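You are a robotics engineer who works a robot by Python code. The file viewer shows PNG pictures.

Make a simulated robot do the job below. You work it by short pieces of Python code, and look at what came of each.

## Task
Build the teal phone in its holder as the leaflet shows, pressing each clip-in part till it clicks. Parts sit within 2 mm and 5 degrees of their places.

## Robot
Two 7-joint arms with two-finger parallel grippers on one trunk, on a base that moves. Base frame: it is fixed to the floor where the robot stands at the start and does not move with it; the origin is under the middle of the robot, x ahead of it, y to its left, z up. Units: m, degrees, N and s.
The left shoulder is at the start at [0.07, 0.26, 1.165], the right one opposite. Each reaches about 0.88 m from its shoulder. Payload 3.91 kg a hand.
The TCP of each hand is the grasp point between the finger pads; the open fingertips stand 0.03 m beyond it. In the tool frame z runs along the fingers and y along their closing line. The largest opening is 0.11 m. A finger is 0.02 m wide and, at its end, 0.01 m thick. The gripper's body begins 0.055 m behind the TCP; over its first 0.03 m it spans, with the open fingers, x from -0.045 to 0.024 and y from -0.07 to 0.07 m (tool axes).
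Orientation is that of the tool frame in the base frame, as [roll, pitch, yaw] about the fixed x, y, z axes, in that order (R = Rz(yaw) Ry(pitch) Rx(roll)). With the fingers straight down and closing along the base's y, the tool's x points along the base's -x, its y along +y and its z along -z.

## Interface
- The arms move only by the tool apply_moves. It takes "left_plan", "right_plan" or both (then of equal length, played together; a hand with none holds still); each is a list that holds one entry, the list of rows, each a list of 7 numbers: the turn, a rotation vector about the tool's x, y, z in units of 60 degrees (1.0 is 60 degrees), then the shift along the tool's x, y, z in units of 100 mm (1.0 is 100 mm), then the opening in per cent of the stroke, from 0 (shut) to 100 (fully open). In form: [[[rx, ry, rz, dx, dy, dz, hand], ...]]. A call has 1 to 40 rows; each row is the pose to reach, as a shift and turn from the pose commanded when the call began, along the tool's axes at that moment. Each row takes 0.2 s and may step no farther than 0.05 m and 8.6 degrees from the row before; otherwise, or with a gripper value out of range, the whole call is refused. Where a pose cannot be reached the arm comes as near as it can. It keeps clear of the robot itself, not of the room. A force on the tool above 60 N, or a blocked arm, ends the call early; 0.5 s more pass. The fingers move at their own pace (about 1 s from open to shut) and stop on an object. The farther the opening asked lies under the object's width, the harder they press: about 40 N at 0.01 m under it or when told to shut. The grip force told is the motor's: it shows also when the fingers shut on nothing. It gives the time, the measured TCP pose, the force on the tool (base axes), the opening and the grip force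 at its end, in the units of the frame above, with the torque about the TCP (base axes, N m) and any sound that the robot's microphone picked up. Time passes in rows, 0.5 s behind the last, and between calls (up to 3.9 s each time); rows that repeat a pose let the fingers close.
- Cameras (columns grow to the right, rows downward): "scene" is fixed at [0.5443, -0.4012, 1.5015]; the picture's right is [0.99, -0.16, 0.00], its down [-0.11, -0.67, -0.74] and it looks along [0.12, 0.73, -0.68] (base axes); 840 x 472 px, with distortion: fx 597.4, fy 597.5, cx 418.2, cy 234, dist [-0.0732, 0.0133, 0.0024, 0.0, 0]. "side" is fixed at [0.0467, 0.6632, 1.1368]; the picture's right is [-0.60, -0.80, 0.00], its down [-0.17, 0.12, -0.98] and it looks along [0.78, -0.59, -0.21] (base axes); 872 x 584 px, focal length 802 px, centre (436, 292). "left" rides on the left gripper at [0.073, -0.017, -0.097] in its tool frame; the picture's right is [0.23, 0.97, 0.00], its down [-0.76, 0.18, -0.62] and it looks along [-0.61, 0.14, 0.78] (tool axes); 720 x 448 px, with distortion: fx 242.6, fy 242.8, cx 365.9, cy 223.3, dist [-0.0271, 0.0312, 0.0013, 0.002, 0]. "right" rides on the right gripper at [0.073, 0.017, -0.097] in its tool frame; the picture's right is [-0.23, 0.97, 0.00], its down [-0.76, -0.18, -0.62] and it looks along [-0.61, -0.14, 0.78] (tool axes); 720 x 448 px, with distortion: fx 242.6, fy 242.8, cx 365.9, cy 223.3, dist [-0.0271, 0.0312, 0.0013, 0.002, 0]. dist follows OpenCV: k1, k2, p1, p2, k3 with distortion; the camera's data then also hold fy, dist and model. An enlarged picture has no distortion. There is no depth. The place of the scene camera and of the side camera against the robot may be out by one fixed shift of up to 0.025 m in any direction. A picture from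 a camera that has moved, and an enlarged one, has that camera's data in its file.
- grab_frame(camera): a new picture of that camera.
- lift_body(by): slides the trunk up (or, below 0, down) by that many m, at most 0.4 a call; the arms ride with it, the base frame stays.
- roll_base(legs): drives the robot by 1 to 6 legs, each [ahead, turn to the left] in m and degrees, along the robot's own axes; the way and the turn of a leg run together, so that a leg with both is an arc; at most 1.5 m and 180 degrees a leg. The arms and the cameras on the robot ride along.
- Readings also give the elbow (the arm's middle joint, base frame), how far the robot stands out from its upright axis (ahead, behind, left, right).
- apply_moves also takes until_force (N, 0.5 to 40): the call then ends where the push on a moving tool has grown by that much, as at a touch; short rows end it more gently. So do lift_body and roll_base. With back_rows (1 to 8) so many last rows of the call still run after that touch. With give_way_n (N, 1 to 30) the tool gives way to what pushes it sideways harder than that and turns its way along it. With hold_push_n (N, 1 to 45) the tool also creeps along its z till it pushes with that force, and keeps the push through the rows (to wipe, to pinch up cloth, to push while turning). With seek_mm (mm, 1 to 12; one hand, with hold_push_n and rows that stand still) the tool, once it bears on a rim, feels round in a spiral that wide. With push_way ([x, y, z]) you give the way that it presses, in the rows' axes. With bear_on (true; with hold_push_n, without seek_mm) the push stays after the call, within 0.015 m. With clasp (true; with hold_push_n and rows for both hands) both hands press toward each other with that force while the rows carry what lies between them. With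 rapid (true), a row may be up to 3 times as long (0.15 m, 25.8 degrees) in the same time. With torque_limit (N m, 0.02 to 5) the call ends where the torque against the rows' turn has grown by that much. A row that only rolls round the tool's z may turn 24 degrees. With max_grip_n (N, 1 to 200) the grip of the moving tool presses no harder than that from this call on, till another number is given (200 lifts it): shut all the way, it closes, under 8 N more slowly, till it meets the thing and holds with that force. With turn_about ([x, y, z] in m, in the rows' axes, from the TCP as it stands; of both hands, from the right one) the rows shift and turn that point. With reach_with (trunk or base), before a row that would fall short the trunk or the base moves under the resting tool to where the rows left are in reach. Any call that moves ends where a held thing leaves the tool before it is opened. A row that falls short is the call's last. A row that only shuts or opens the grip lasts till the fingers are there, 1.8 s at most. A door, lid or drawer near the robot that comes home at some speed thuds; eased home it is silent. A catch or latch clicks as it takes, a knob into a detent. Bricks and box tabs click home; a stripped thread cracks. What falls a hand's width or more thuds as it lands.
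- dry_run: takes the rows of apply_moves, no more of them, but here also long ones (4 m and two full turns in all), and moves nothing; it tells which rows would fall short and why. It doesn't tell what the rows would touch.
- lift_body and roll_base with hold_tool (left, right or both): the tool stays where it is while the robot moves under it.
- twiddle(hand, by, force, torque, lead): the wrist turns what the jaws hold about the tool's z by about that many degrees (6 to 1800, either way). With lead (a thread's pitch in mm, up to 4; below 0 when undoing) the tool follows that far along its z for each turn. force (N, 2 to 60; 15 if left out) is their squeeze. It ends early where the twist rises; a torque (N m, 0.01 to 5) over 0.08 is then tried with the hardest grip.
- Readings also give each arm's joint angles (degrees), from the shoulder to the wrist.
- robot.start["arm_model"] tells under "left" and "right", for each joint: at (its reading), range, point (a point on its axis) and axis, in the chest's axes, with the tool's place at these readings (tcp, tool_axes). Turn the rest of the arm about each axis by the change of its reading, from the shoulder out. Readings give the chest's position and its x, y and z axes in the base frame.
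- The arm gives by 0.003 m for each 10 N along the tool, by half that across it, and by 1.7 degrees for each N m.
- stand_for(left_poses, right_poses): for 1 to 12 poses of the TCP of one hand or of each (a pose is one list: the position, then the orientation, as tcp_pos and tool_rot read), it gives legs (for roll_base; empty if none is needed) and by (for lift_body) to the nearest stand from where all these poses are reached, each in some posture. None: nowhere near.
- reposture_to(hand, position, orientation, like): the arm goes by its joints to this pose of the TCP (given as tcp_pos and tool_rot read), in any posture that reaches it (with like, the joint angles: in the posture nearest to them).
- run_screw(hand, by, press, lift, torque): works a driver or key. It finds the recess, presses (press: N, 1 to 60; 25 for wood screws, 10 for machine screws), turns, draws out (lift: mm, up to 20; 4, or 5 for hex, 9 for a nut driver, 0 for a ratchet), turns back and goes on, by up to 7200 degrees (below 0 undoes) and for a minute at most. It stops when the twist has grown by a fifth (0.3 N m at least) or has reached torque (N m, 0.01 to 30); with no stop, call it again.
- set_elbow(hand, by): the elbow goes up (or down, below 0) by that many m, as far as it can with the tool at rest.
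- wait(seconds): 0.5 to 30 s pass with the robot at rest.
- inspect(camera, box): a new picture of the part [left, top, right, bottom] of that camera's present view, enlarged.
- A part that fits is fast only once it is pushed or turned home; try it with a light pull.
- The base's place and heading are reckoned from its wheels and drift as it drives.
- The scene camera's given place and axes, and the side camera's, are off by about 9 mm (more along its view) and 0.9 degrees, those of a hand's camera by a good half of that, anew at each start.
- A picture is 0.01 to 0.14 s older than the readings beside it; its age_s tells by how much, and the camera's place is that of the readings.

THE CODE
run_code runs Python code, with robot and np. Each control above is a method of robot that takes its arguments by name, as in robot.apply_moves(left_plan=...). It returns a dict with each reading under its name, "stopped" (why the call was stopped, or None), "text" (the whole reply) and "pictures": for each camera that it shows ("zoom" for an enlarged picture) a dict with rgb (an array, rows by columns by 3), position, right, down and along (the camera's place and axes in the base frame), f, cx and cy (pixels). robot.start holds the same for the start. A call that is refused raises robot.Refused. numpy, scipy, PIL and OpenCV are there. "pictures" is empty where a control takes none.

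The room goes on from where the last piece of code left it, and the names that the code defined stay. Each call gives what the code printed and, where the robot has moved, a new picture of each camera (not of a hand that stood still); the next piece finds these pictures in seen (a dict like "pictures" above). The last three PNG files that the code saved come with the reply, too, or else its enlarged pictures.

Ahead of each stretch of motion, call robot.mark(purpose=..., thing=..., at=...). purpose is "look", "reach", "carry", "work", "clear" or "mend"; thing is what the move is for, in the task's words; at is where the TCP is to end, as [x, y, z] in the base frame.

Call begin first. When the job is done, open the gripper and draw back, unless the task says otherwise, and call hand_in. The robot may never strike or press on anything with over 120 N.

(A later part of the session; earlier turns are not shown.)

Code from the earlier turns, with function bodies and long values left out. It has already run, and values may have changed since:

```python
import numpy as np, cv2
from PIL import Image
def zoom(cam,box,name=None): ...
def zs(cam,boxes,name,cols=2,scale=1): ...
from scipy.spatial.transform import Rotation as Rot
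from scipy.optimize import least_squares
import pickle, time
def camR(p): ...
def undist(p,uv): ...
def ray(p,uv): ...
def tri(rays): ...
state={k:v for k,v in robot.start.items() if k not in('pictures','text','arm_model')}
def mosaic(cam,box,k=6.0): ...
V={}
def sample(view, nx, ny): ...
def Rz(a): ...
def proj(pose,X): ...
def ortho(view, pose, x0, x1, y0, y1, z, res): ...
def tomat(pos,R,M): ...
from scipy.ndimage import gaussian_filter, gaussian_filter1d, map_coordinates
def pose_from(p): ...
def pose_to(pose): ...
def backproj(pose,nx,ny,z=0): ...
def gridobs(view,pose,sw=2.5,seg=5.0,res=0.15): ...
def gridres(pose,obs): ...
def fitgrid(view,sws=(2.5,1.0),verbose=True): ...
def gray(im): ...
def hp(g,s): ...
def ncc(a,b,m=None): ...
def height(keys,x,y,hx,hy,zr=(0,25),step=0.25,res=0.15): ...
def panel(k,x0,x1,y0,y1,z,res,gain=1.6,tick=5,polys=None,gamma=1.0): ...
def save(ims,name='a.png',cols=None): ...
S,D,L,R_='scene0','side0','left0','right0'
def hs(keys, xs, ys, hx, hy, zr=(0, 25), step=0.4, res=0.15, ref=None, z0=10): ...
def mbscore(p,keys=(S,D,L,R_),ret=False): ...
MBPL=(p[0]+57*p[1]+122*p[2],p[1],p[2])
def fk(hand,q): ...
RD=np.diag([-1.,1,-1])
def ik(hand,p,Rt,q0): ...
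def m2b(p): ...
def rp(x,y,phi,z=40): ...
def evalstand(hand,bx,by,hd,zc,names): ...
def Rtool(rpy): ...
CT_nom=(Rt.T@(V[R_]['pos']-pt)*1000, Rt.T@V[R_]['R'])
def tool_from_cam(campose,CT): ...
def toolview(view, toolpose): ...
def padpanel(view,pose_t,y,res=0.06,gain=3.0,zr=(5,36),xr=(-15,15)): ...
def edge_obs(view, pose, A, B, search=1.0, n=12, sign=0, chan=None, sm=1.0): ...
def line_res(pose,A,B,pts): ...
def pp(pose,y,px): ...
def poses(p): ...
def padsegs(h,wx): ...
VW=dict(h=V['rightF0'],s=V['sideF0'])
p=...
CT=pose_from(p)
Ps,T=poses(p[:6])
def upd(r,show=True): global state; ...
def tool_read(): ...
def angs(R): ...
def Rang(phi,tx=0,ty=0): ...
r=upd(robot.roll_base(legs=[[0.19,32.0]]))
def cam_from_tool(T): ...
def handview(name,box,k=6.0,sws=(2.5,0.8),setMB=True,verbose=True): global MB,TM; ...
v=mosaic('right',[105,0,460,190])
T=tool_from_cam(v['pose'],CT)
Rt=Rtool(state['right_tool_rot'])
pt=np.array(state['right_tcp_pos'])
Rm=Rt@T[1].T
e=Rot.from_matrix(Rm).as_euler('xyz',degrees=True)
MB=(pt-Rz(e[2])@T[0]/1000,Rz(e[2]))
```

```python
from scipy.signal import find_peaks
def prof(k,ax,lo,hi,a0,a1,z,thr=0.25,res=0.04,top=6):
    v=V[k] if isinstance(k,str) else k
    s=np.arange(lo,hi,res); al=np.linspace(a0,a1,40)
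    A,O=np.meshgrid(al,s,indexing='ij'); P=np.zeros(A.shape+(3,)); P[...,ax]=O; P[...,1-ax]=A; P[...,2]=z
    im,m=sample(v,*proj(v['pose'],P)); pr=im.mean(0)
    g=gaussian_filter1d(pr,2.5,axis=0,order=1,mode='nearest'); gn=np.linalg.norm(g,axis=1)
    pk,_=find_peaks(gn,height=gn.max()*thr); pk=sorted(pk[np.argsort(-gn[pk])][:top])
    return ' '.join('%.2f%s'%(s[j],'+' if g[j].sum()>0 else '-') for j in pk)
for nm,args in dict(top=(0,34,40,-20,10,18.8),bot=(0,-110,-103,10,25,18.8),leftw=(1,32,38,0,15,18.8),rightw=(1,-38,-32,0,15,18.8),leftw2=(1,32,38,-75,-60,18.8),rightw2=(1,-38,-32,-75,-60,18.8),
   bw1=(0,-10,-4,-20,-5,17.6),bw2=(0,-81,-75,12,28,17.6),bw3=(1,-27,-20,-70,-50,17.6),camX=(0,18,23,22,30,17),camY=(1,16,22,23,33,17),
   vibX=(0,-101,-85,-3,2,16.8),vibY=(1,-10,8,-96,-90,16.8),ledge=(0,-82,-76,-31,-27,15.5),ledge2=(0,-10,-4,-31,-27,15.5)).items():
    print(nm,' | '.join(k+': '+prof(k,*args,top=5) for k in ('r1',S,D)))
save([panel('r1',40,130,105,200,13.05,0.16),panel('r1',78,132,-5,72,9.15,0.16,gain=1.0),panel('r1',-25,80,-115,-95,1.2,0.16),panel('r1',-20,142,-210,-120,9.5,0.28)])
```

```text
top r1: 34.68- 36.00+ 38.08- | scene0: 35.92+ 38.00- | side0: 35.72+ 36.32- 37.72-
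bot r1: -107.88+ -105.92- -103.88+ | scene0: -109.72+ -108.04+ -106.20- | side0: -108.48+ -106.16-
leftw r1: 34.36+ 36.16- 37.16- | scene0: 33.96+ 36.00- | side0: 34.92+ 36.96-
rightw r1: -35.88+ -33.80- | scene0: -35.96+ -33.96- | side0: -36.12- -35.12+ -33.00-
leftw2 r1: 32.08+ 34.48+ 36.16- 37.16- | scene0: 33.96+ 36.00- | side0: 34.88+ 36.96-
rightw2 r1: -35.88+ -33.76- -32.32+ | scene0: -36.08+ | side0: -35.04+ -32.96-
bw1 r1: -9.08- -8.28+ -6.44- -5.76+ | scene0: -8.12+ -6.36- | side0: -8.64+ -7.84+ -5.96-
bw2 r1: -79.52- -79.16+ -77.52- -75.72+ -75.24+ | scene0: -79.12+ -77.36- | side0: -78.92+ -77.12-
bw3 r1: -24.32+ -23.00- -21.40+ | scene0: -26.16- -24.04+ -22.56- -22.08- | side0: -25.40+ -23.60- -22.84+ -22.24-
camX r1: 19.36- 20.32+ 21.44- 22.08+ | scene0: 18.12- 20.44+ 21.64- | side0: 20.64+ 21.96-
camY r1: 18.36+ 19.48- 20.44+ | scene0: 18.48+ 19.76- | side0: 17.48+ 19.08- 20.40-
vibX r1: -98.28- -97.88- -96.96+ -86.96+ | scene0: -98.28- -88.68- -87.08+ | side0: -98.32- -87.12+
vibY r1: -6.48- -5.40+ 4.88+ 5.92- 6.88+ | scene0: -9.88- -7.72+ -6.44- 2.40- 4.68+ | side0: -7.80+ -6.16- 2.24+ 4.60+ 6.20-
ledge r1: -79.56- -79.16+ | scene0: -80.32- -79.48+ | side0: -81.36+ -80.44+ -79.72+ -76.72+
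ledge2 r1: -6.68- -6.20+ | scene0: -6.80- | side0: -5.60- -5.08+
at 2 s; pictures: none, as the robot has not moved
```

```python
def inframe(k,F):
    v=V[k] if isinstance(k,str) else k
    w=dict(v); w['pose']=toolview(v,F); return w
def frame_on_plane(pl,x,y,yaw):
    n=np.array([-pl[1],-pl[2],1]); n/=np.linalg.norm(n)
    ex=np.array([np.cos(np.radians(yaw)),np.sin(np.radians(yaw)),0]); ex[2]=pl[1]*ex[0]+pl[2]*ex[1]; ex/=np.linalg.norm(ex)
    return (np.array([x,y,pl[0]+pl[1]*x+pl[2]*y]),np.stack([ex,np.cross(n,ex),n],1))
FB=frame_on_plane(MBPL,-54.5,-119.7,7.2); print(FB)
for nm,args in dict(farL=(0,18,24,0,14,0),farR=(0,18,24,-31,-17,0),nearL=(0,-24,-18,17,31,0),nearR=(0,-24,-18,-31,-17,0),left=(1,31,37,-18,2,0),rightN=(1,-37,-31,-8,2,0),rightF=(1,-37,-31,10,18,0),notchX=(0,2,8,21,31,0),notchY=(1,15,21,8,18,0)).items():
    print(nm,' | '.join(k+': '+prof(inframe(k,FB),*args,top=2) for k in ('r1',S,D,L,R_)))
save([panel('r1',40,130,105,200,13.05,0.16),panel('r1',78,132,-5,72,9.15,0.16,gain=1.0),panel('r1',-25,80,-115,-95,1.2,0.16),panel('r1',-20,142,-210,-120,9.5,0.28)],'c.png')
```

```text
(array([ -54.5       , -119.7       ,    5.84194807]), array([[ 9.92114697e-01, -1.24167624e-01, -1.70537335e-02],
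       [ 1.25333233e-01,  9.82781805e-01,  1.35762679e-01],
       [-9.72304091e-05, -1.36829549e-01,  9.90594602e-01]]))
farL r1: 21.00- 22.16+ | scene0: 19.00- 20.92- | side0: 19.00- 20.92- | left0: 21.00- 21.72+ | right0: 19.08- 20.92-
farR r1: 21.00- | scene0: 20.84- | side0: 20.88- | left0: 20.96- | right0: 18.84- 20.88-
nearL r1: -20.60+ -20.16- | scene0: -20.76+ -20.28- | side0: -20.64+ -20.20- | left0: -20.60+ -20.08- | right0: -21.40- -20.76+
nearR r1: -20.64+ -19.52- | scene0: -20.76+ -20.36- | side0: -21.12- -20.68+ | left0: -20.64+ -19.44- | right0: -20.80+
left r1: 33.52- 34.04+ | scene0: 32.48+ 33.60- | side0: 33.84- 35.92+ | left0: 33.80- 34.64+ | right0: 32.40+ 33.64-
rightN r1: -33.56+ | scene0: -34.24+ -33.60+ | side0: -34.28- -33.40+ | left0: -33.56+ -31.24- | right0: -33.68+
rightF r1: -33.56+ -31.44+ | scene0: -34.20+ -33.60+ | side0: -33.40+ -31.40+ | left0: -33.48+ -31.48+ | right0: -33.68+
notchX r1: 4.96- 5.84+ | scene0: 2.92+ 4.88- | side0: 4.92- | left0: 5.04- 5.64+ | right0: 2.92+ 4.96-
notchY r1: 17.56- 18.08+ | scene0: 16.08+ 17.64- | side0: 17.80- 19.88- | left0: 17.80- 20.16+ | right0: 17.68- 18.24+
at 2 s; pictures: none, as the robot has not moved
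```

View /workdir/runs/start0/c.png

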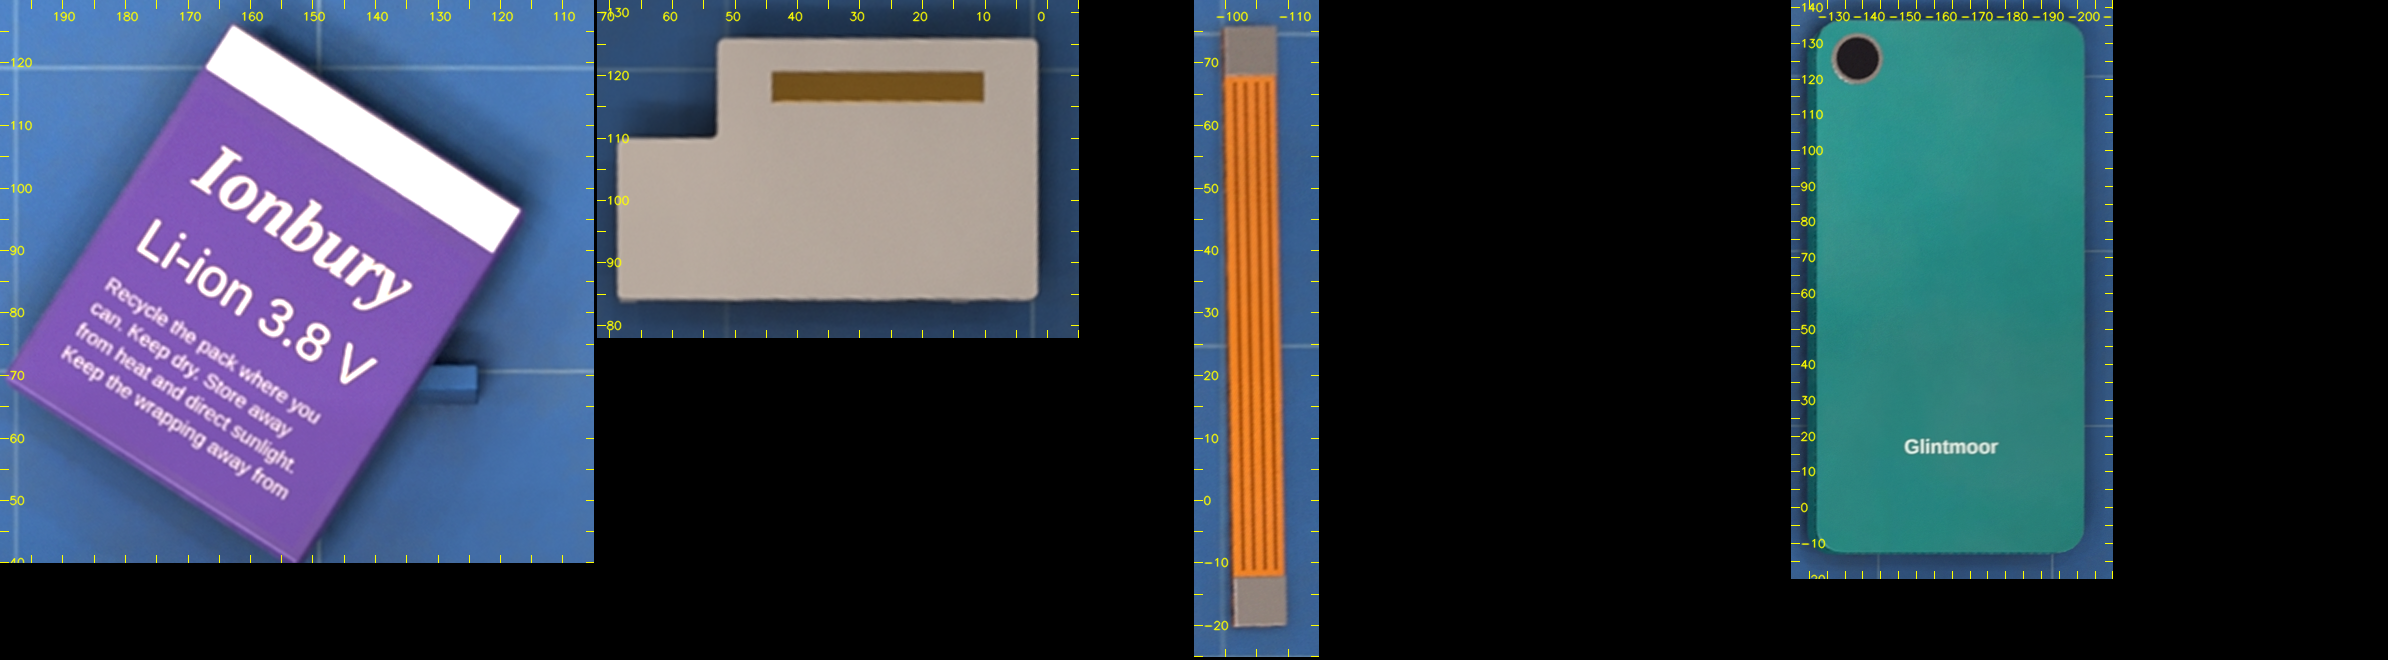

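```python
from scipy.spatial.transform import Slerp
def sstep(x): x=np.clip(x,0,1); return x*x*(3-2*x)
def rounded(pts,r):
    pts=[np.array(p,float) for p in pts]; out=[pts[0]]
    for i in range(1,len(pts)-1):
        a,b,c=pts[i-1],pts[i],pts[i+1]
        la,lc=np.linalg.norm(b-a),np.linalg.norm(c-b)
        ra=min(r,la*(0.7 if i==1 else 0.5)); rc=min(r,lc*(0.7 if i==len(pts)-2 else 0.5))
        p0=b+(a-b)/la*ra; p2=b+(c-b)/lc*rc
        for t in np.linspace(0,1,20): out.append((1-t)**2*p0+2*t*(1-t)*b+t*t*p2)
    out.append(pts[-1]); out=np.array(out)
    s=np.r_[0,np.cumsum(np.linalg.norm(np.diff(out,axis=0),axis=1))]
    ss=np.linspace(0,s[-1],400)
    return np.stack([np.interp(ss,s,out[:,i]) for i in range(3)],1),s[-1]
OPEN=110.0
BIAS=(np.zeros(3),np.eye(3))
def cur():
    p,R=tool_read(); tip=p+R[:,2]*30+BIAS[0]; return tip,BIAS[1]@R
def row(A,tip,R,w):
    p0=A[0]-A[1][:,2]*30; p=np.array(tip)-R[:,2]*30
    return [float(x) for x in np.r_[np.degrees(Rot.from_matrix(A[1].T@R).as_rotvec())/60,A[1].T@(p-p0)/100,np.clip(w/1.1,0,100)]]
def plan(pts,R1=None,w=None,v=40,om=8,r=40,rs=(0,1),ws=(0,1),A=None,nmin=2,hold=0):
    A=A or cur(); R1=A[1] if R1 is None else R1; w1=OPEN if w is None else w
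    P,Ltot=rounded([A[0]]+list(pts),r); fr=np.linspace(0,1,len(P))
    rv=Rot.from_matrix(R1@A[1].T).as_rotvec(); ang=np.degrees(np.linalg.norm(rv))
    fR=np.clip((fr-rs[0])/(rs[1]-rs[0]),0,1); fR=0.5*fR+0.5*sstep(fR) if rs!=(0,1) else fR
    fW=np.clip((fr-ws[0])/(ws[1]-ws[0]),0,1)
    u=np.r_[0,np.cumsum(np.maximum(Ltot*np.diff(fr)/v,ang*np.diff(fR)/om))]
    U=u[-1]; ta=2.0
    N=max(nmin,int(np.ceil(U+ta))) if U>ta else max(nmin,int(np.ceil(2*np.sqrt(U*ta))))
    tt=np.linspace(0,N,400); a=min(ta,N/2); vel=np.minimum(1,np.minimum(tt,N-tt)/a); cs=np.r_[0,np.cumsum((vel[1:]+vel[:-1])/2)]; cs/=cs[-1]
    rows=[]
    for k in range(1,N+1):
        x=np.interp(np.interp(k,tt,cs)*U,u,fr)
        tip=np.array([np.interp(x,fr,P[:,i]) for i in range(3)])
        R=Rot.from_rotvec(rv*np.interp(x,fr,fR)).as_matrix()@A[1]
        rows.append(row(A,tip,R,OPEN+(w1-OPEN)*np.interp(x,fr,fW)))
    return rows+[rows[-1]]*hold
def go(rows,**kw):
    global OPEN
    r=robot.apply_moves(right_plan=[rows],**kw); OPEN=rows[-1][6]*1.1
    return upd(r)
def mark(purpose,thing,tip): robot.mark(purpose=purpose,thing=thing,at=[round(float(x),4) for x in m2b(np.array(tip,float)+[0,0,30])])
FB=(FB[0]+FB[1]@[0.14,0.05,0],FB[1])
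G=FB[0]+FB[1]@[0,-8.0,0]; print(G)
print('rail',prof('r1',0,-90,-78,-180,-150,8),'|',prof('r1',1,-150,-138,-85,-83,8),'|',prof(S,0,-90,-78,-180,-150,8),'|',prof(S,1,-150,-138,-85,-83,8))
rows=plan([[G[0],G[1],90],[G[0],G[1],30]],Rang(7.2-90),w=49,r=60,rs=(0,0.9),ws=(0,0.8))
print(len(rows)); print(robot.dry_run(right_plan=[rows])['text'])
print(robot.grab_frame(camera='right').keys())
```

```text
[ -53.37397133 -127.49556869    6.92972937]
rail -85.72+ -81.80- -78.84+ | -143.84- -139.24+ | -89.20- -85.84+ -82.08- -78.72+ -78.28- | -143.88-
15
every row is in reach
dict_keys(['stopped', 'text', 'taken', 'pictures'])
at 2 s; pictures: scene, side
```

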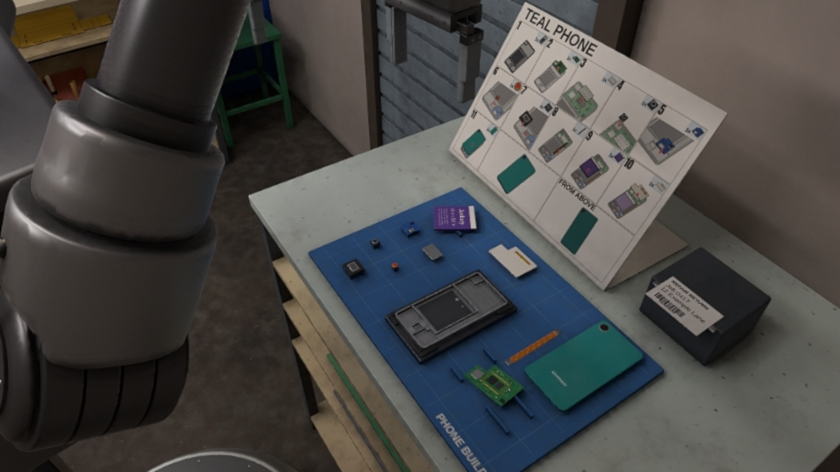

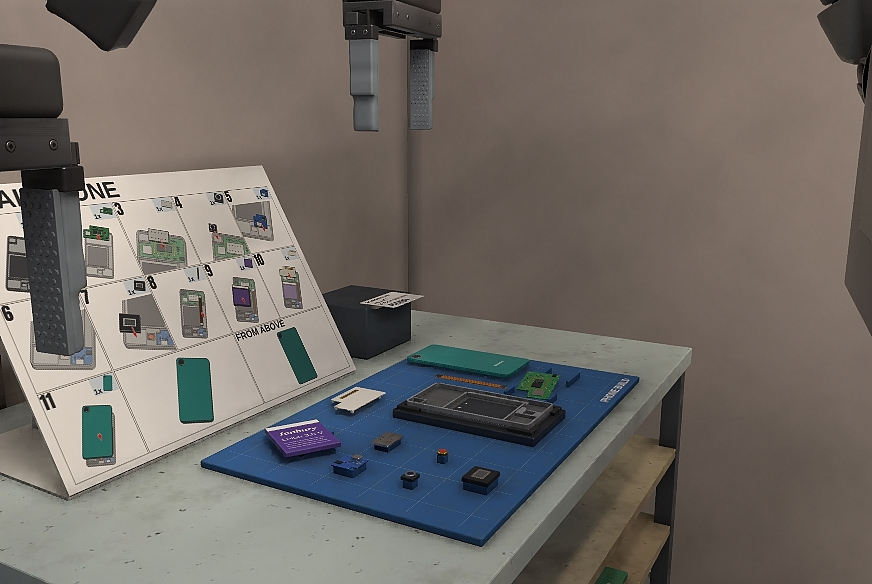

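```python
rows=plan([[G[0],G[1],90],[G[0],G[1],24]],Rang(7.2-90),w=49,r=60,rs=(0,0.9),ws=(0,0.8))
mark('reach','main board',[G[0],G[1],4.2])
r=go(rows)
```

```text
t 5.6 tip [ -51.84 -125.86   21.92] ang [-82.76   0.32  -0.16] w 0.049 grip 0.0 F [-0.2, 0.0, 0.7] M [-0.03, -0.03, 0.0] q [106.3, 43.7, -124.7, 121.5, -63.8, -1.7, -105.8] | stopped: None | ["right joints allow a turn about the tool's z of: [280.0, -60.0]"]
at 6 s; pictures: scene, right, side
```

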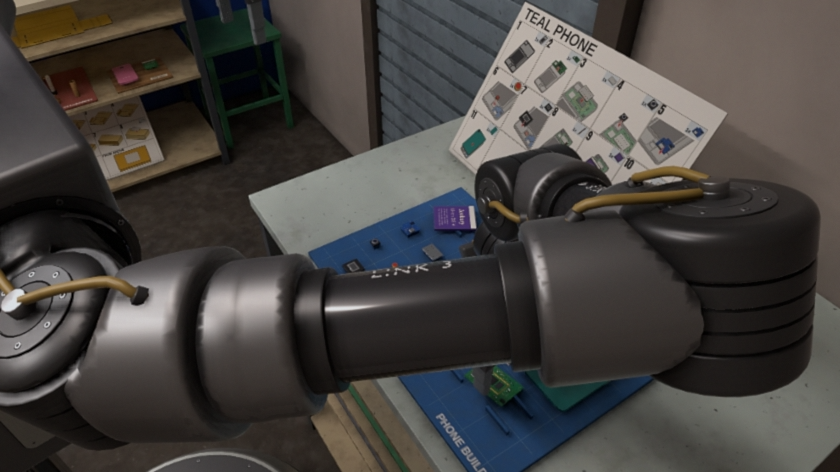

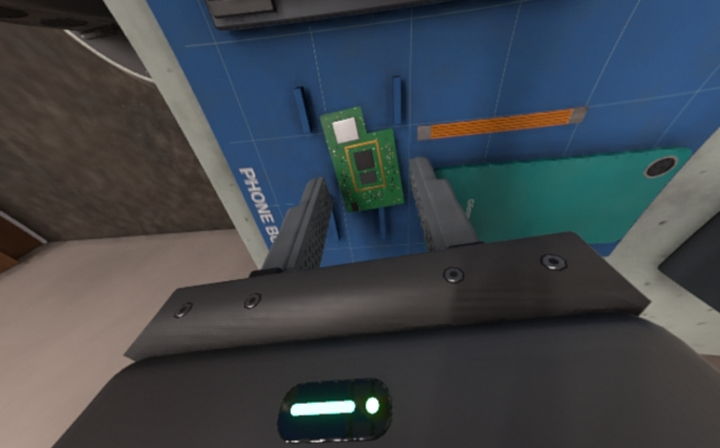

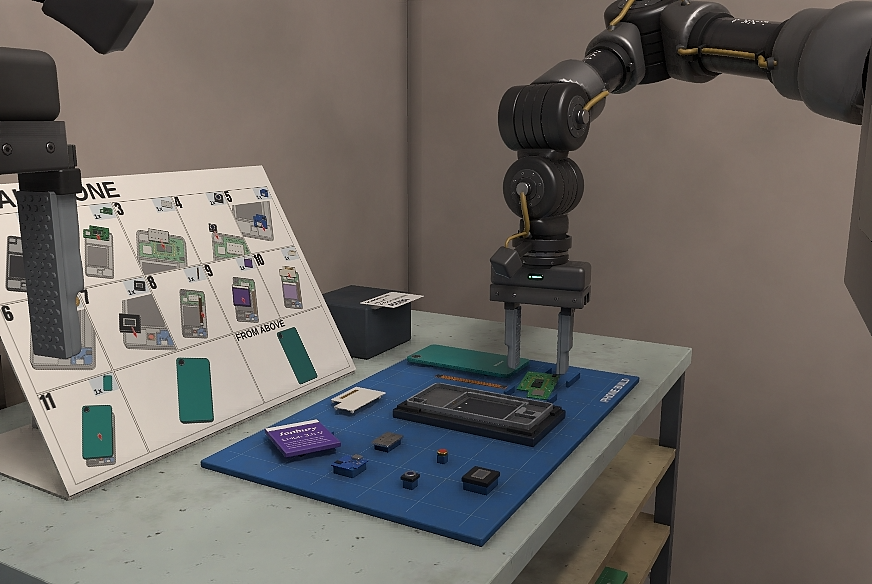

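```python
def handview(name,box=(150,0,690,250),k=4.0,sws=(3.5,0.8),verbose=True):
    global BIAS,TM
    v=mosaic('right',box,k); c=cur(); v['pose']=cam_from_tool((c[0]-c[1][:,2]*30,c[1])); V[name]=v
    fitgrid(v,sws,verbose)
    T=tool_from_cam(v['pose'],CT); v['tool']=T; TM=T
    pr,Rr=tool_read()
    BIAS=(T[0]+T[1][:,2]*30-pr-Rr[:,2]*30,T[1]@Rr.T)
    # the camera's own data give a settled reading
    Rs=v['R']@CT_nom[1].T; ps=v['pos']-Rs@CT_nom[0]/1000; Rs=MB[1].T@Rs; ps=MB[1].T@(ps-MB[0])*1000
    print('TIP',np.round(T[0]+T[1][:,2]*30,2),'ang',np.round(angs(T[1]),2),' minus reading',np.round(BIAS[0],2),np.round(angs(T[1])-angs(Rr),2),'| settled reading',np.round(ps+Rs[:,2]*30,2))
    return v
v=handview('r2')
save([panel(inframe('r2',FB),-25,25,-38,38,0,0.1,gain=1.8,tick=2,polys=[[(20.8,17.6),(20.8,-33.6),(-20.8,-33.6),(-20.8,33.6),(4.8,33.6),(4.8,17.6)]])])
```

```text
right 131 mad 0.014 pos [-45.41 -54.22 154.14] sd [0.01 0.01 0.01]
TIP [ -52.47 -124.71   23.  ] ang [-8.275e+01  2.400e-01 -3.000e-02]  minus reading [-0.63  1.15  1.09] [ 0.01 -0.08  0.13] | settled reading [ -51.69 -125.55   22.68]
at 6 s; pictures: a.png
```

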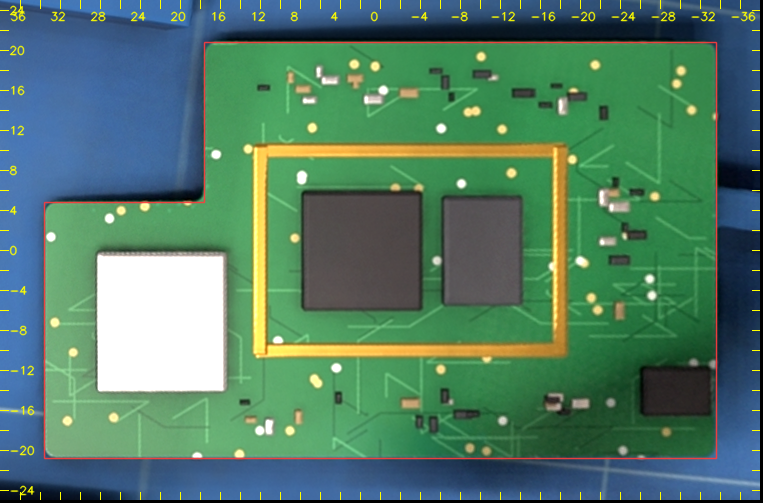

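```python
np.set_printoptions(suppress=True,linewidth=200)
def settle():
    p=robot.grab_frame(camera='right')['pictures']['right']
    Rs=camR(p)@CT_nom[1].T; ps=np.array(p['position'])-Rs@CT_nom[0]/1000
    state['right_tcp_pos']=list(ps); state['right_tool_rot']=list(Rot.from_matrix(Rs).as_euler('xyz',degrees=True))
def handview(name,box=(150,0,690,250),k=4.0,sws=(2.5,0.8),verbose=True):
    global BIAS,TM
    v=mosaic('right',box,k); settle(); c=cur(); v['pose']=cam_from_tool((c[0]-c[1][:,2]*30,c[1])); V[name]=v
    fitgrid(v,sws,verbose)
    T=tool_from_cam(v['pose'],CT); v['tool']=T; TM=T
    pr,Rr=tool_read()
    BIAS=(T[0]+T[1][:,2]*30-pr-Rr[:,2]*30,T[1]@Rr.T)
    print('TIP',np.round(T[0]+T[1][:,2]*30,2),'ang',np.round(angs(T[1]),2),' bias',np.round(BIAS[0],2),np.round(angs(T[1])-angs(Rr),2))
    return v
settle(); pr,Rr=tool_read(); BIAS=(TM[0]+TM[1][:,2]*30-pr-Rr[:,2]*30,TM[1]@Rr.T); print(BIAS[0],cur()[0])
rows=plan([[G[0],G[1],14],[G[0],G[1],4.2]],Rang(7.2-90),v=8,r=5,rs=(0,0.6))
mark('reach','main board',[G[0],G[1],4.2])
r=go(rows); print(len(rows))
v=handview('r3')
```

```text
[-0.78257206  0.84556291  0.3252856 ] [ -52.46849818 -124.70803279   23.00426935]
t 6.9 tip [ -53.1  -128.81    5.02] ang [-82.76  -0.09  -0.11] w 0.049 grip 0.0 F [-0.1, 0.0, 0.5] M [0.01, 0.01, 0.01] q [103.7, 43.6, -125.3, 120.5, -62.9, -4.1, -106.8] | stopped: None | ["right joints allow a turn about the tool's z of: [280.0, -60.0]"]
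5
right 96 mad 0.01 pos [-46.98 -57.   134.56] sd [0.01 0.02 0.01]
TIP [ -53.95 -128.22    3.81] ang [-82.7   -0.08  -0.04]  bias [-0.17 -0.64 -0.8 ] [0.08 0.1  0.08]
at 7 s; pictures: scene, right, side, 152_zoom.png, 153_zoom.png, 154_zoom.png
```

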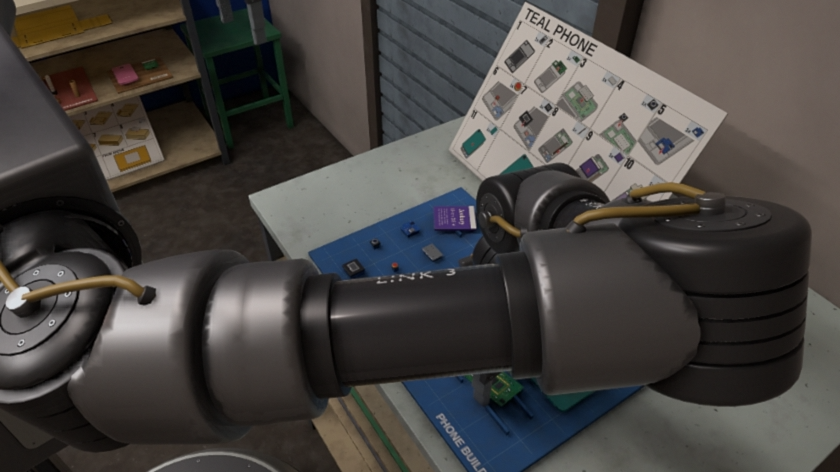

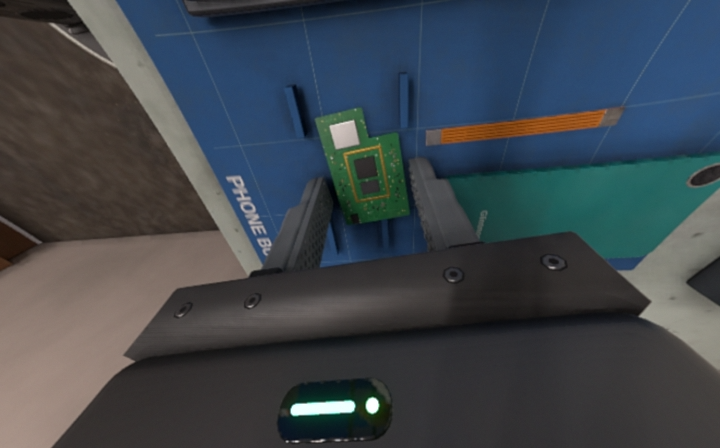

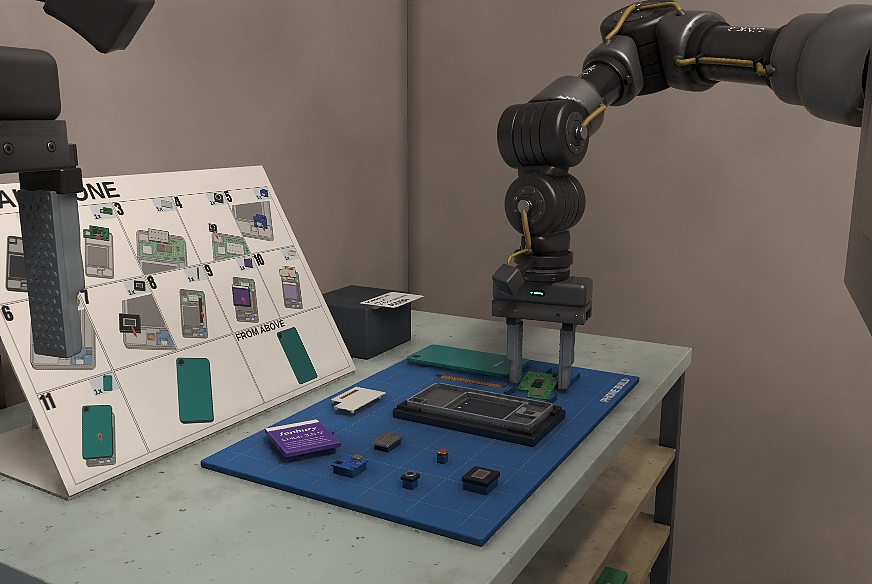

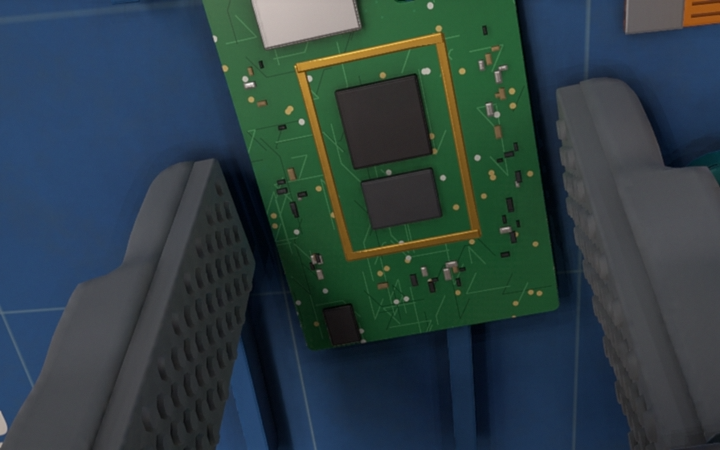

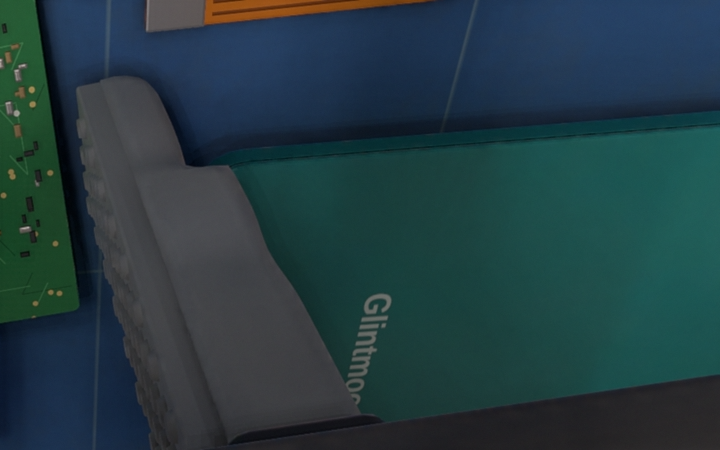

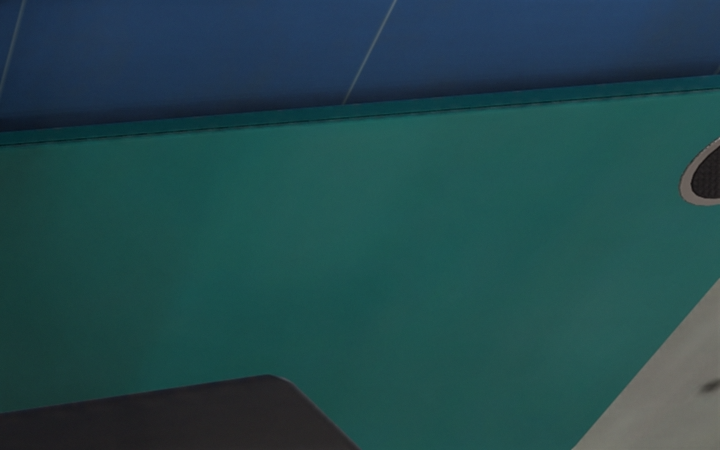

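```python
CUR=(TM[0]+TM[1][:,2]*30,TM[1])
def cur(): return CUR
def apply_row(A,rw):
    R=A[1]@Rot.from_rotvec(np.radians(np.array(rw[:3])*60)).as_matrix()
    p=A[0]-A[1][:,2]*30+A[1]@np.array(rw[3:6])*100
    return (p+R[:,2]*30,R)
def upd(r,show=True):
    global state
    state={k:v for k,v in r.items() if k not in('pictures','text')}
    if show:
        p,R=tool_read()
        extra=[l for l in r['text'].split('\n') if not any(l.startswith(s) for s in ('t:','left_','right_tcp','right_tool','right_ft_force:','right_moment','right_gr','right_joint','right_elbow','right joints','trunk travel','robot x','stands out','chest'))]
        print('t',r.get('t'),'read tip',np.round(p+R[:,2]*30,1),'w',r['right_gripper_width'],'grip',r['right_grasp_force'],'F',r['right_ft_force'],'M',r['right_moment'],'| stopped:',r['stopped'],'|',extra)
    return r
def go(rows,**kw):
    global OPEN,CUR
    r=robot.apply_moves(right_plan=[rows],**kw); OPEN=rows[-1][6]*1.1
    upd(r)
    if r['stopped'] or 'hold_push_n' in kw:
        p,R=tool_read(); CUR=(p+R[:,2]*30,R)
    else: CUR=apply_row(CUR,rows[-1])
    return r
LOG=[]
def handview(name,box=(150,0,690,250),k=4.0,sws=(2.5,0.8),verbose=False):
    global TM,CUR
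    v=mosaic('right',box,k); c=CUR; v['pose']=cam_from_tool((c[0]-c[1][:,2]*30,c[1])); V[name]=v
    fitgrid(v,sws,verbose)
    T=tool_from_cam(v['pose'],CT); v['tool']=T; TM=T
    CUR=(T[0]+T[1][:,2]*30,T[1])
    print(name,'n',len(v['obs']),'mad %.3f'%np.median(np.abs(gridres(v['pose'],v['obs']))),'TIP',np.round(CUR[0],2),'ang',np.round(angs(T[1]),2),' minus expected',np.round(CUR[0]-c[0],2),np.round(angs(T[1])-angs(c[1]),2))
    LOG.append((name,c,CUR))
    Image.new('RGB',(8,8)).save('a.png')
    return v
def grip(w,n=5,f=10,tip=None):
    A=cur(); tip=A[0] if tip is None else np.array(tip,float)
    rows=[row(A,A[0]+(tip-A[0])*min(1,(i+1)/2),A[1],OPEN+(w-OPEN)*min(1,(i+1)/max(1,n-2))) for i in range(n)]
    return go(rows,max_grip_n=f)
mark('reach','main board',[G[0],G[1],4.2])
r=grip(38.6,tip=[G[0],cur()[0][1],4.2])
v=handview('r4')
MBOUT=[(20.8,17.6),(20.8,-33.6),(-20.8,-33.6),(-20.8,33.6),(4.8,33.6),(4.8,17.6)]
save([panel(inframe('r4',FB),-27,27,-38,38,0,0.1,gain=1.8,tick=2,polys=[MBOUT])])
```

```text
t 8.3 read tip [ -53.3 -128.1    4.3] w 0.0407 grip 10.4 F [0.6, -0.5, 0.6] M [0.0, 0.03, 0.02] | stopped: None | ['right_mean force: [-0.1, -0.44, 0.0]']
r4 n 92 mad 0.010 TIP [ -53.4  -127.91    4.43] ang [-82.7   -0.1   -0.03]  minus expected [-0.02  0.31  0.23] [ 0.   -0.02  0.01]
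at 8 s; pictures: scene, right, side, a.png
```

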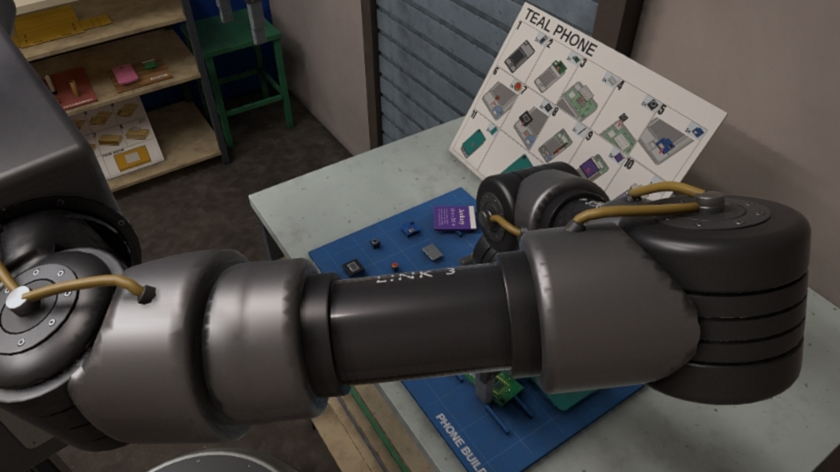

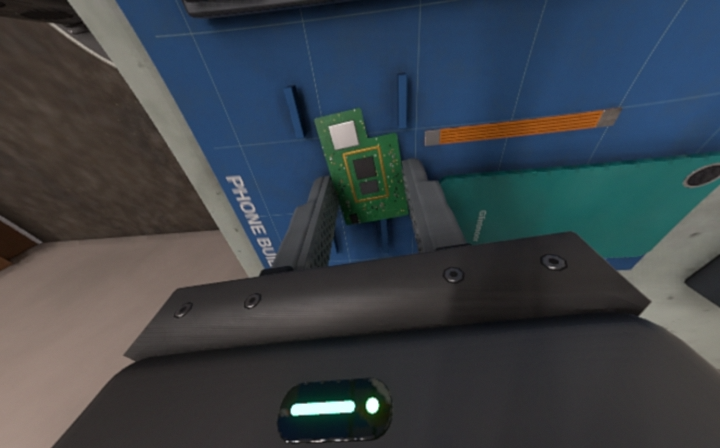

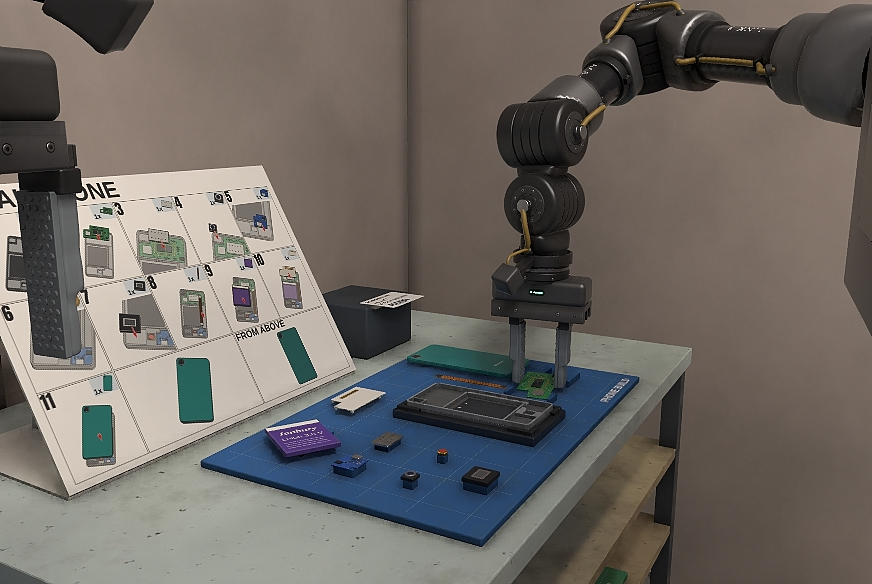

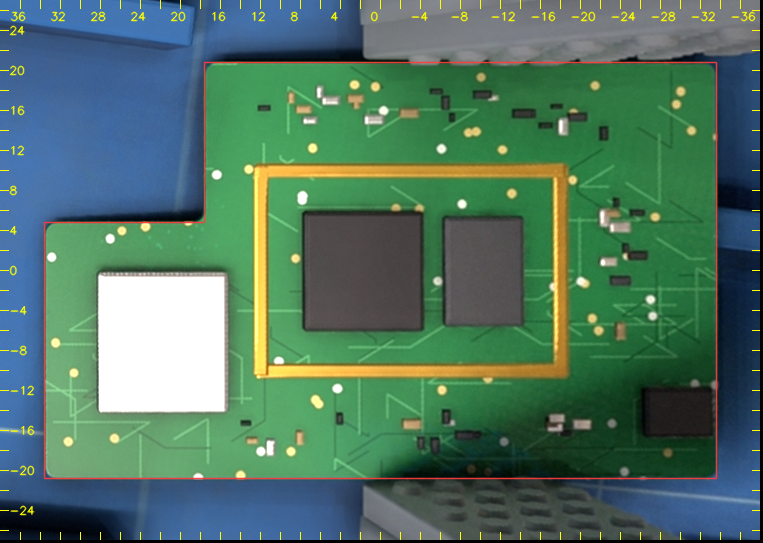

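```python
def compose(A,B): return (A[0]+A[1]@B[0],A[1]@B[1])
def inv(A): return (-A[1].T@A[0],A[1].T)
def tipframe(T): return (T[0]+T[1][:,2]*30,T[1])
def patch(view,F,box,res,z=0):
    w=inframe(view,F); im,m=ortho(w,w['pose'],*box,z,res); return im,m
def polymask(poly,box,res,er=0):
    x0,x1,y0,y1=box; h=len(np.arange(x1,x0,-res)); w=len(np.arange(y1,y0,-res))
    m=np.zeros((h,w),np.uint8); P=np.array(poly,float)
    cv2.fillPoly(m,[np.round(np.stack([(y1-P[:,1])/res,(x1-P[:,0])/res],1)*16).astype(np.int32)],1,8,4)
    if er>0: m=cv2.erode(m,np.ones((2*int(er/res)+1,)*2))
    if er<0: m=cv2.dilate(m,np.ones((2*int(-er/res)+1,)*2))
    return m>0
def feat(im,s1,s2):
    g=np.log(im.mean(-1)+8); return gaussian_filter(g,s1)-gaussian_filter(g,s2)
def delta(F,p): return compose(F,(np.array(p[:3],float),Rot.from_rotvec(np.radians(p[3:6])).as_matrix()))
def track(ref,Fref,views,F0,poly,dof=(0,1,2,3,4,5),res=0.15,er=0.5,scales=((4,12),(1.2,5)),show=True):
    P=np.array(poly,float); box=(P[:,0].min()-2,P[:,0].max()+2,P[:,1].min()-2,P[:,1].max()+2)
    m0=polymask(poly,box,res,er); tm,mm=patch(ref,Fref,box,res); m0&=mm
    views=views if isinstance(views,list) else [views]
    p=np.zeros(len(dof)); dof=list(dof)
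    def full(p): q=np.zeros(6); q[dof]=p; return q
    for s1,s2 in scales:
        a=feat(tm,s1,s2)[m0]; a=(a-a.mean())/a.std()
        def f(p):
            out=[]
            for v in views:
                b=feat(patch(v,delta(F0,full(p)),box,res)[0],s1,s2)[m0]; out.append((b-b.mean())/(b.std()+1e-9)-a)
            return np.concatenate(out)
        def jac(p):
            J=[]
            for i in range(len(p)):
                d=np.zeros(len(p)); d[i]=0.06; J.append((f(p+d)-f(p-d))/0.12)
            return np.stack(J,1)
        r=least_squares(f,p,jac=jac,loss='soft_l1',f_scale=0.5,max_nfev=10,xtol=1e-3,ftol=1e-4); p=r.x
    F=delta(F0,full(p))
    if show: print('track d',np.round(full(p),2),'ncc %.2f'%(1-np.mean(r.fun**2)/2),'->',fstr(F))
    return F
def fstr(F): return 'pos %s yaw/tiltX/tiltY %s'%(np.round(F[0],2),np.round(Rot.from_matrix(F[1]).as_euler('zxy',degrees=True),2))
def fstr(F):
    e=Rot.from_matrix(F[1]).as_euler('xyz',degrees=True); return 'pos %s roll/pitch/yaw %s'%(np.round(F[0],2),np.round(e,2))
t=time.time()
FB4=track('r2',FB,'r4',FB,MBOUT,er=2.0); print(time.time()-t)
HELD=compose(inv(CUR),FB4)
def mb_target(H,tipz,Ylow=33.65):
    e=Rot.from_matrix(compose((np.zeros(3),Rang(-90)),H)[1]).as_euler('xyz',degrees=True)
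    R=Rot.from_euler('xyz',[e[0],0,0],degrees=True).as_matrix()
    F=(np.array([14.9,Ylow-(R@[0,33.6,-1.2])[1],0]),R)
    T=compose(F,inv(H)); T[0][2]=tipz; return T
TT=mb_target(HELD,26); print(TT[0],angs(TT[1]))
c=cur()[0]
rows=plan([[c[0],c[1],45],[TT[0][0],TT[0][1],48],TT[0]],TT[1],v=25,r=22,rs=(0.15,0.85))
mark('carry','main board',[TT[0][0],TT[0][1],19])
r=go(rows); print(len(rows))
v=handview('r5')
F5=track('r4',FB4,'r5',compose(CUR,HELD),MBOUT,er=2.0)
save([panel('r5',-15,45,-45,45,18.5,0.1,gain=1.6,tick=2,polys=[[(36.1,34.2),(36.1,-33.83),(-106,-33.83),(-106,34.2)]])])
```

```text
track d [-0.04 -0.08  0.01  0.08  0.65 -0.04] ncc 0.98 -> pos [ -54.39 -119.72    5.85] roll/pitch/yaw [-7.79  0.65  7.07]
13.199594736099243
[14.89877957 -7.74195818 26.        ] [-89.76724789   0.          -0.66543446]
t 10.8 read tip [16.8 -7.7 26.4] w 0.0407 grip 10.5 F [0.3, 0.0, -0.6] M [-0.02, 0.0, 0.01] | stopped: None | []
10
r5 n 118 mad 0.014 TIP [15.89 -7.07 26.54] ang [-89.91  -0.39  -0.75]  minus expected [0.99 0.67 0.54] [-0.15 -0.39 -0.09]
track d [ 0.   -0.04 -0.03  0.05  0.09 -0.01] ncc 0.97 -> pos [15.91  1.15 27.9 ] roll/pitch/yaw [-8.02  0.   -0.17]
at 11 s; pictures: scene, right, side, a.png
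```

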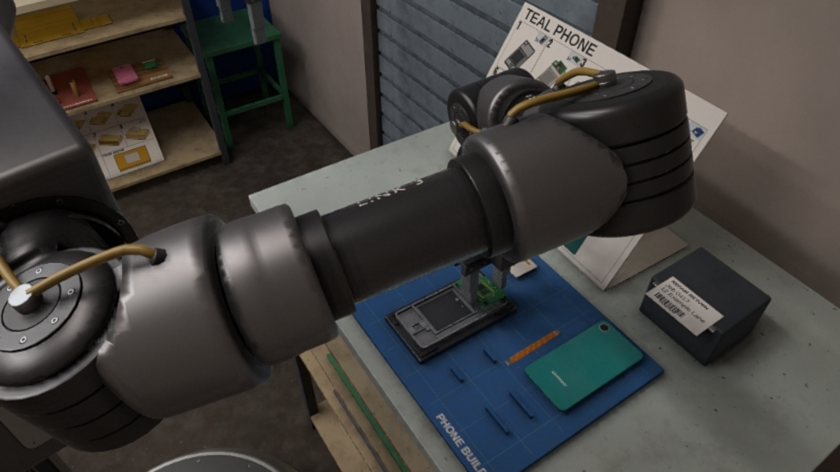

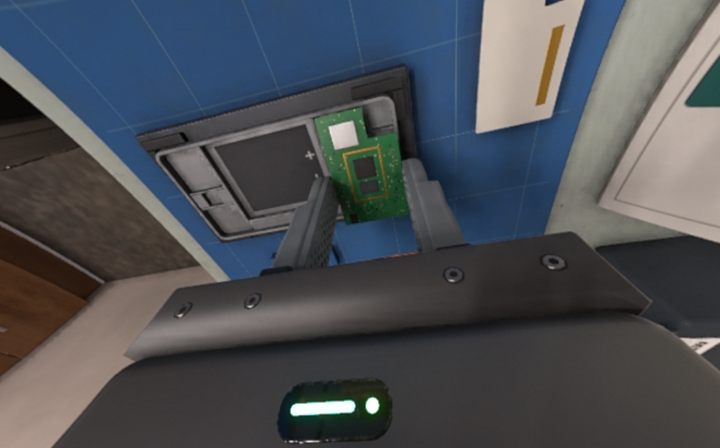

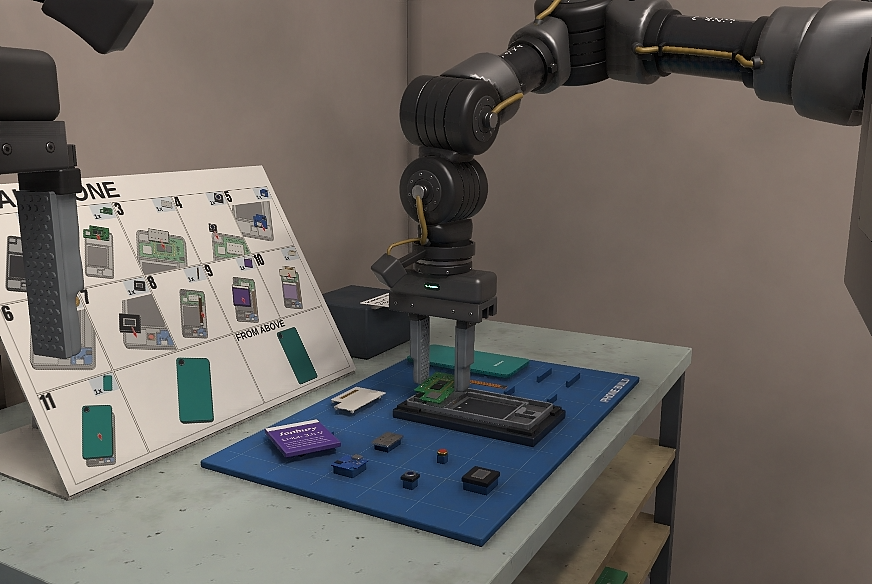

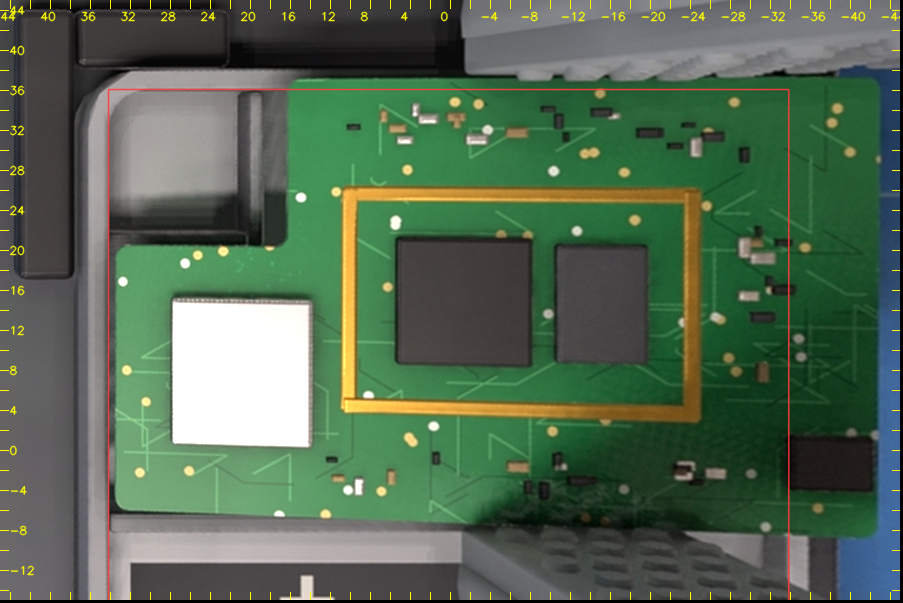

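```python
HELD=compose(inv(CUR),F5)
TT=mb_target(HELD,23.8); print(TT[0],angs(TT[1]))
rows=plan([TT[0]],TT[1],v=2,nmin=3)
mark('carry','main board',[TT[0][0],TT[0][1],19])
r=go(rows); print(len(rows))
v=handview('r6')
F=compose(CUR,HELD); print(fstr(F))
def corners(F,pts): return np.round(np.array([F[0]+F[1]@np.array(p,float) for p in pts]),2)
print(corners(F,[(-20.8,33.6,-1.2),(4.8,33.6,-1.2),(20.8,17.6,-1.2),(-20.8,-33.6,-1.2)]))
```

```text
[14.89973468 -7.70879065 23.8       ] [-89.74982427   0.          -0.75448126]
t 12.0 read tip [14.9 -8.7 23.6] w 0.0407 grip 10.3 F [-0.6, -0.4, -0.4] M [0.0, -0.01, 0.02] | stopped: None | []
4
r6 n 117 mad 0.017 TIP [15.45 -8.49 23.2 ] ang [-89.96   0.29  -0.59]  minus expected [ 0.55 -0.78 -0.6 ] [-0.21  0.29  0.16]
pos [15.49 -0.28 24.66] roll/pitch/yaw [-7.34  0.16 -0.2 ]
[[ -5.21  32.97  19.24]
 [ 20.39  32.88  19.16]
 [ 36.34  16.95  21.16]
 [ -5.42 -33.68  27.82]]
at 12 s; pictures: scene, right, side, a.png
```

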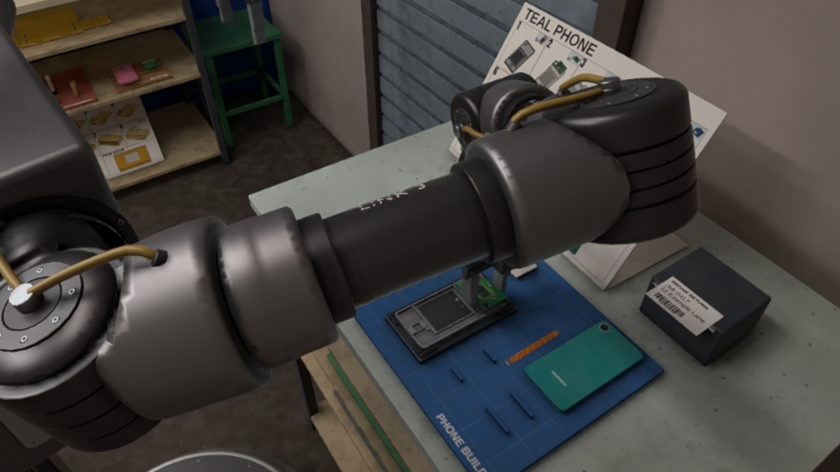

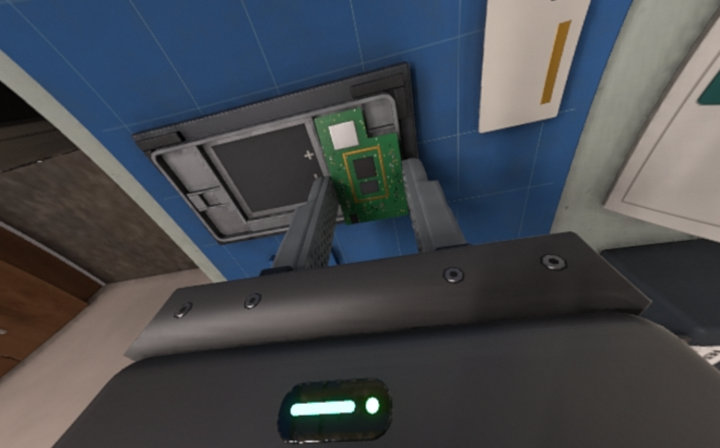

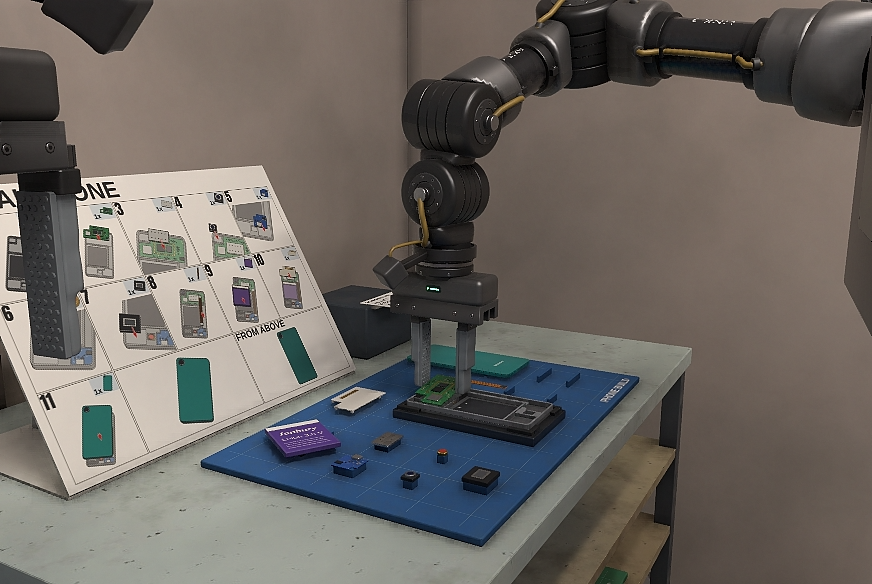

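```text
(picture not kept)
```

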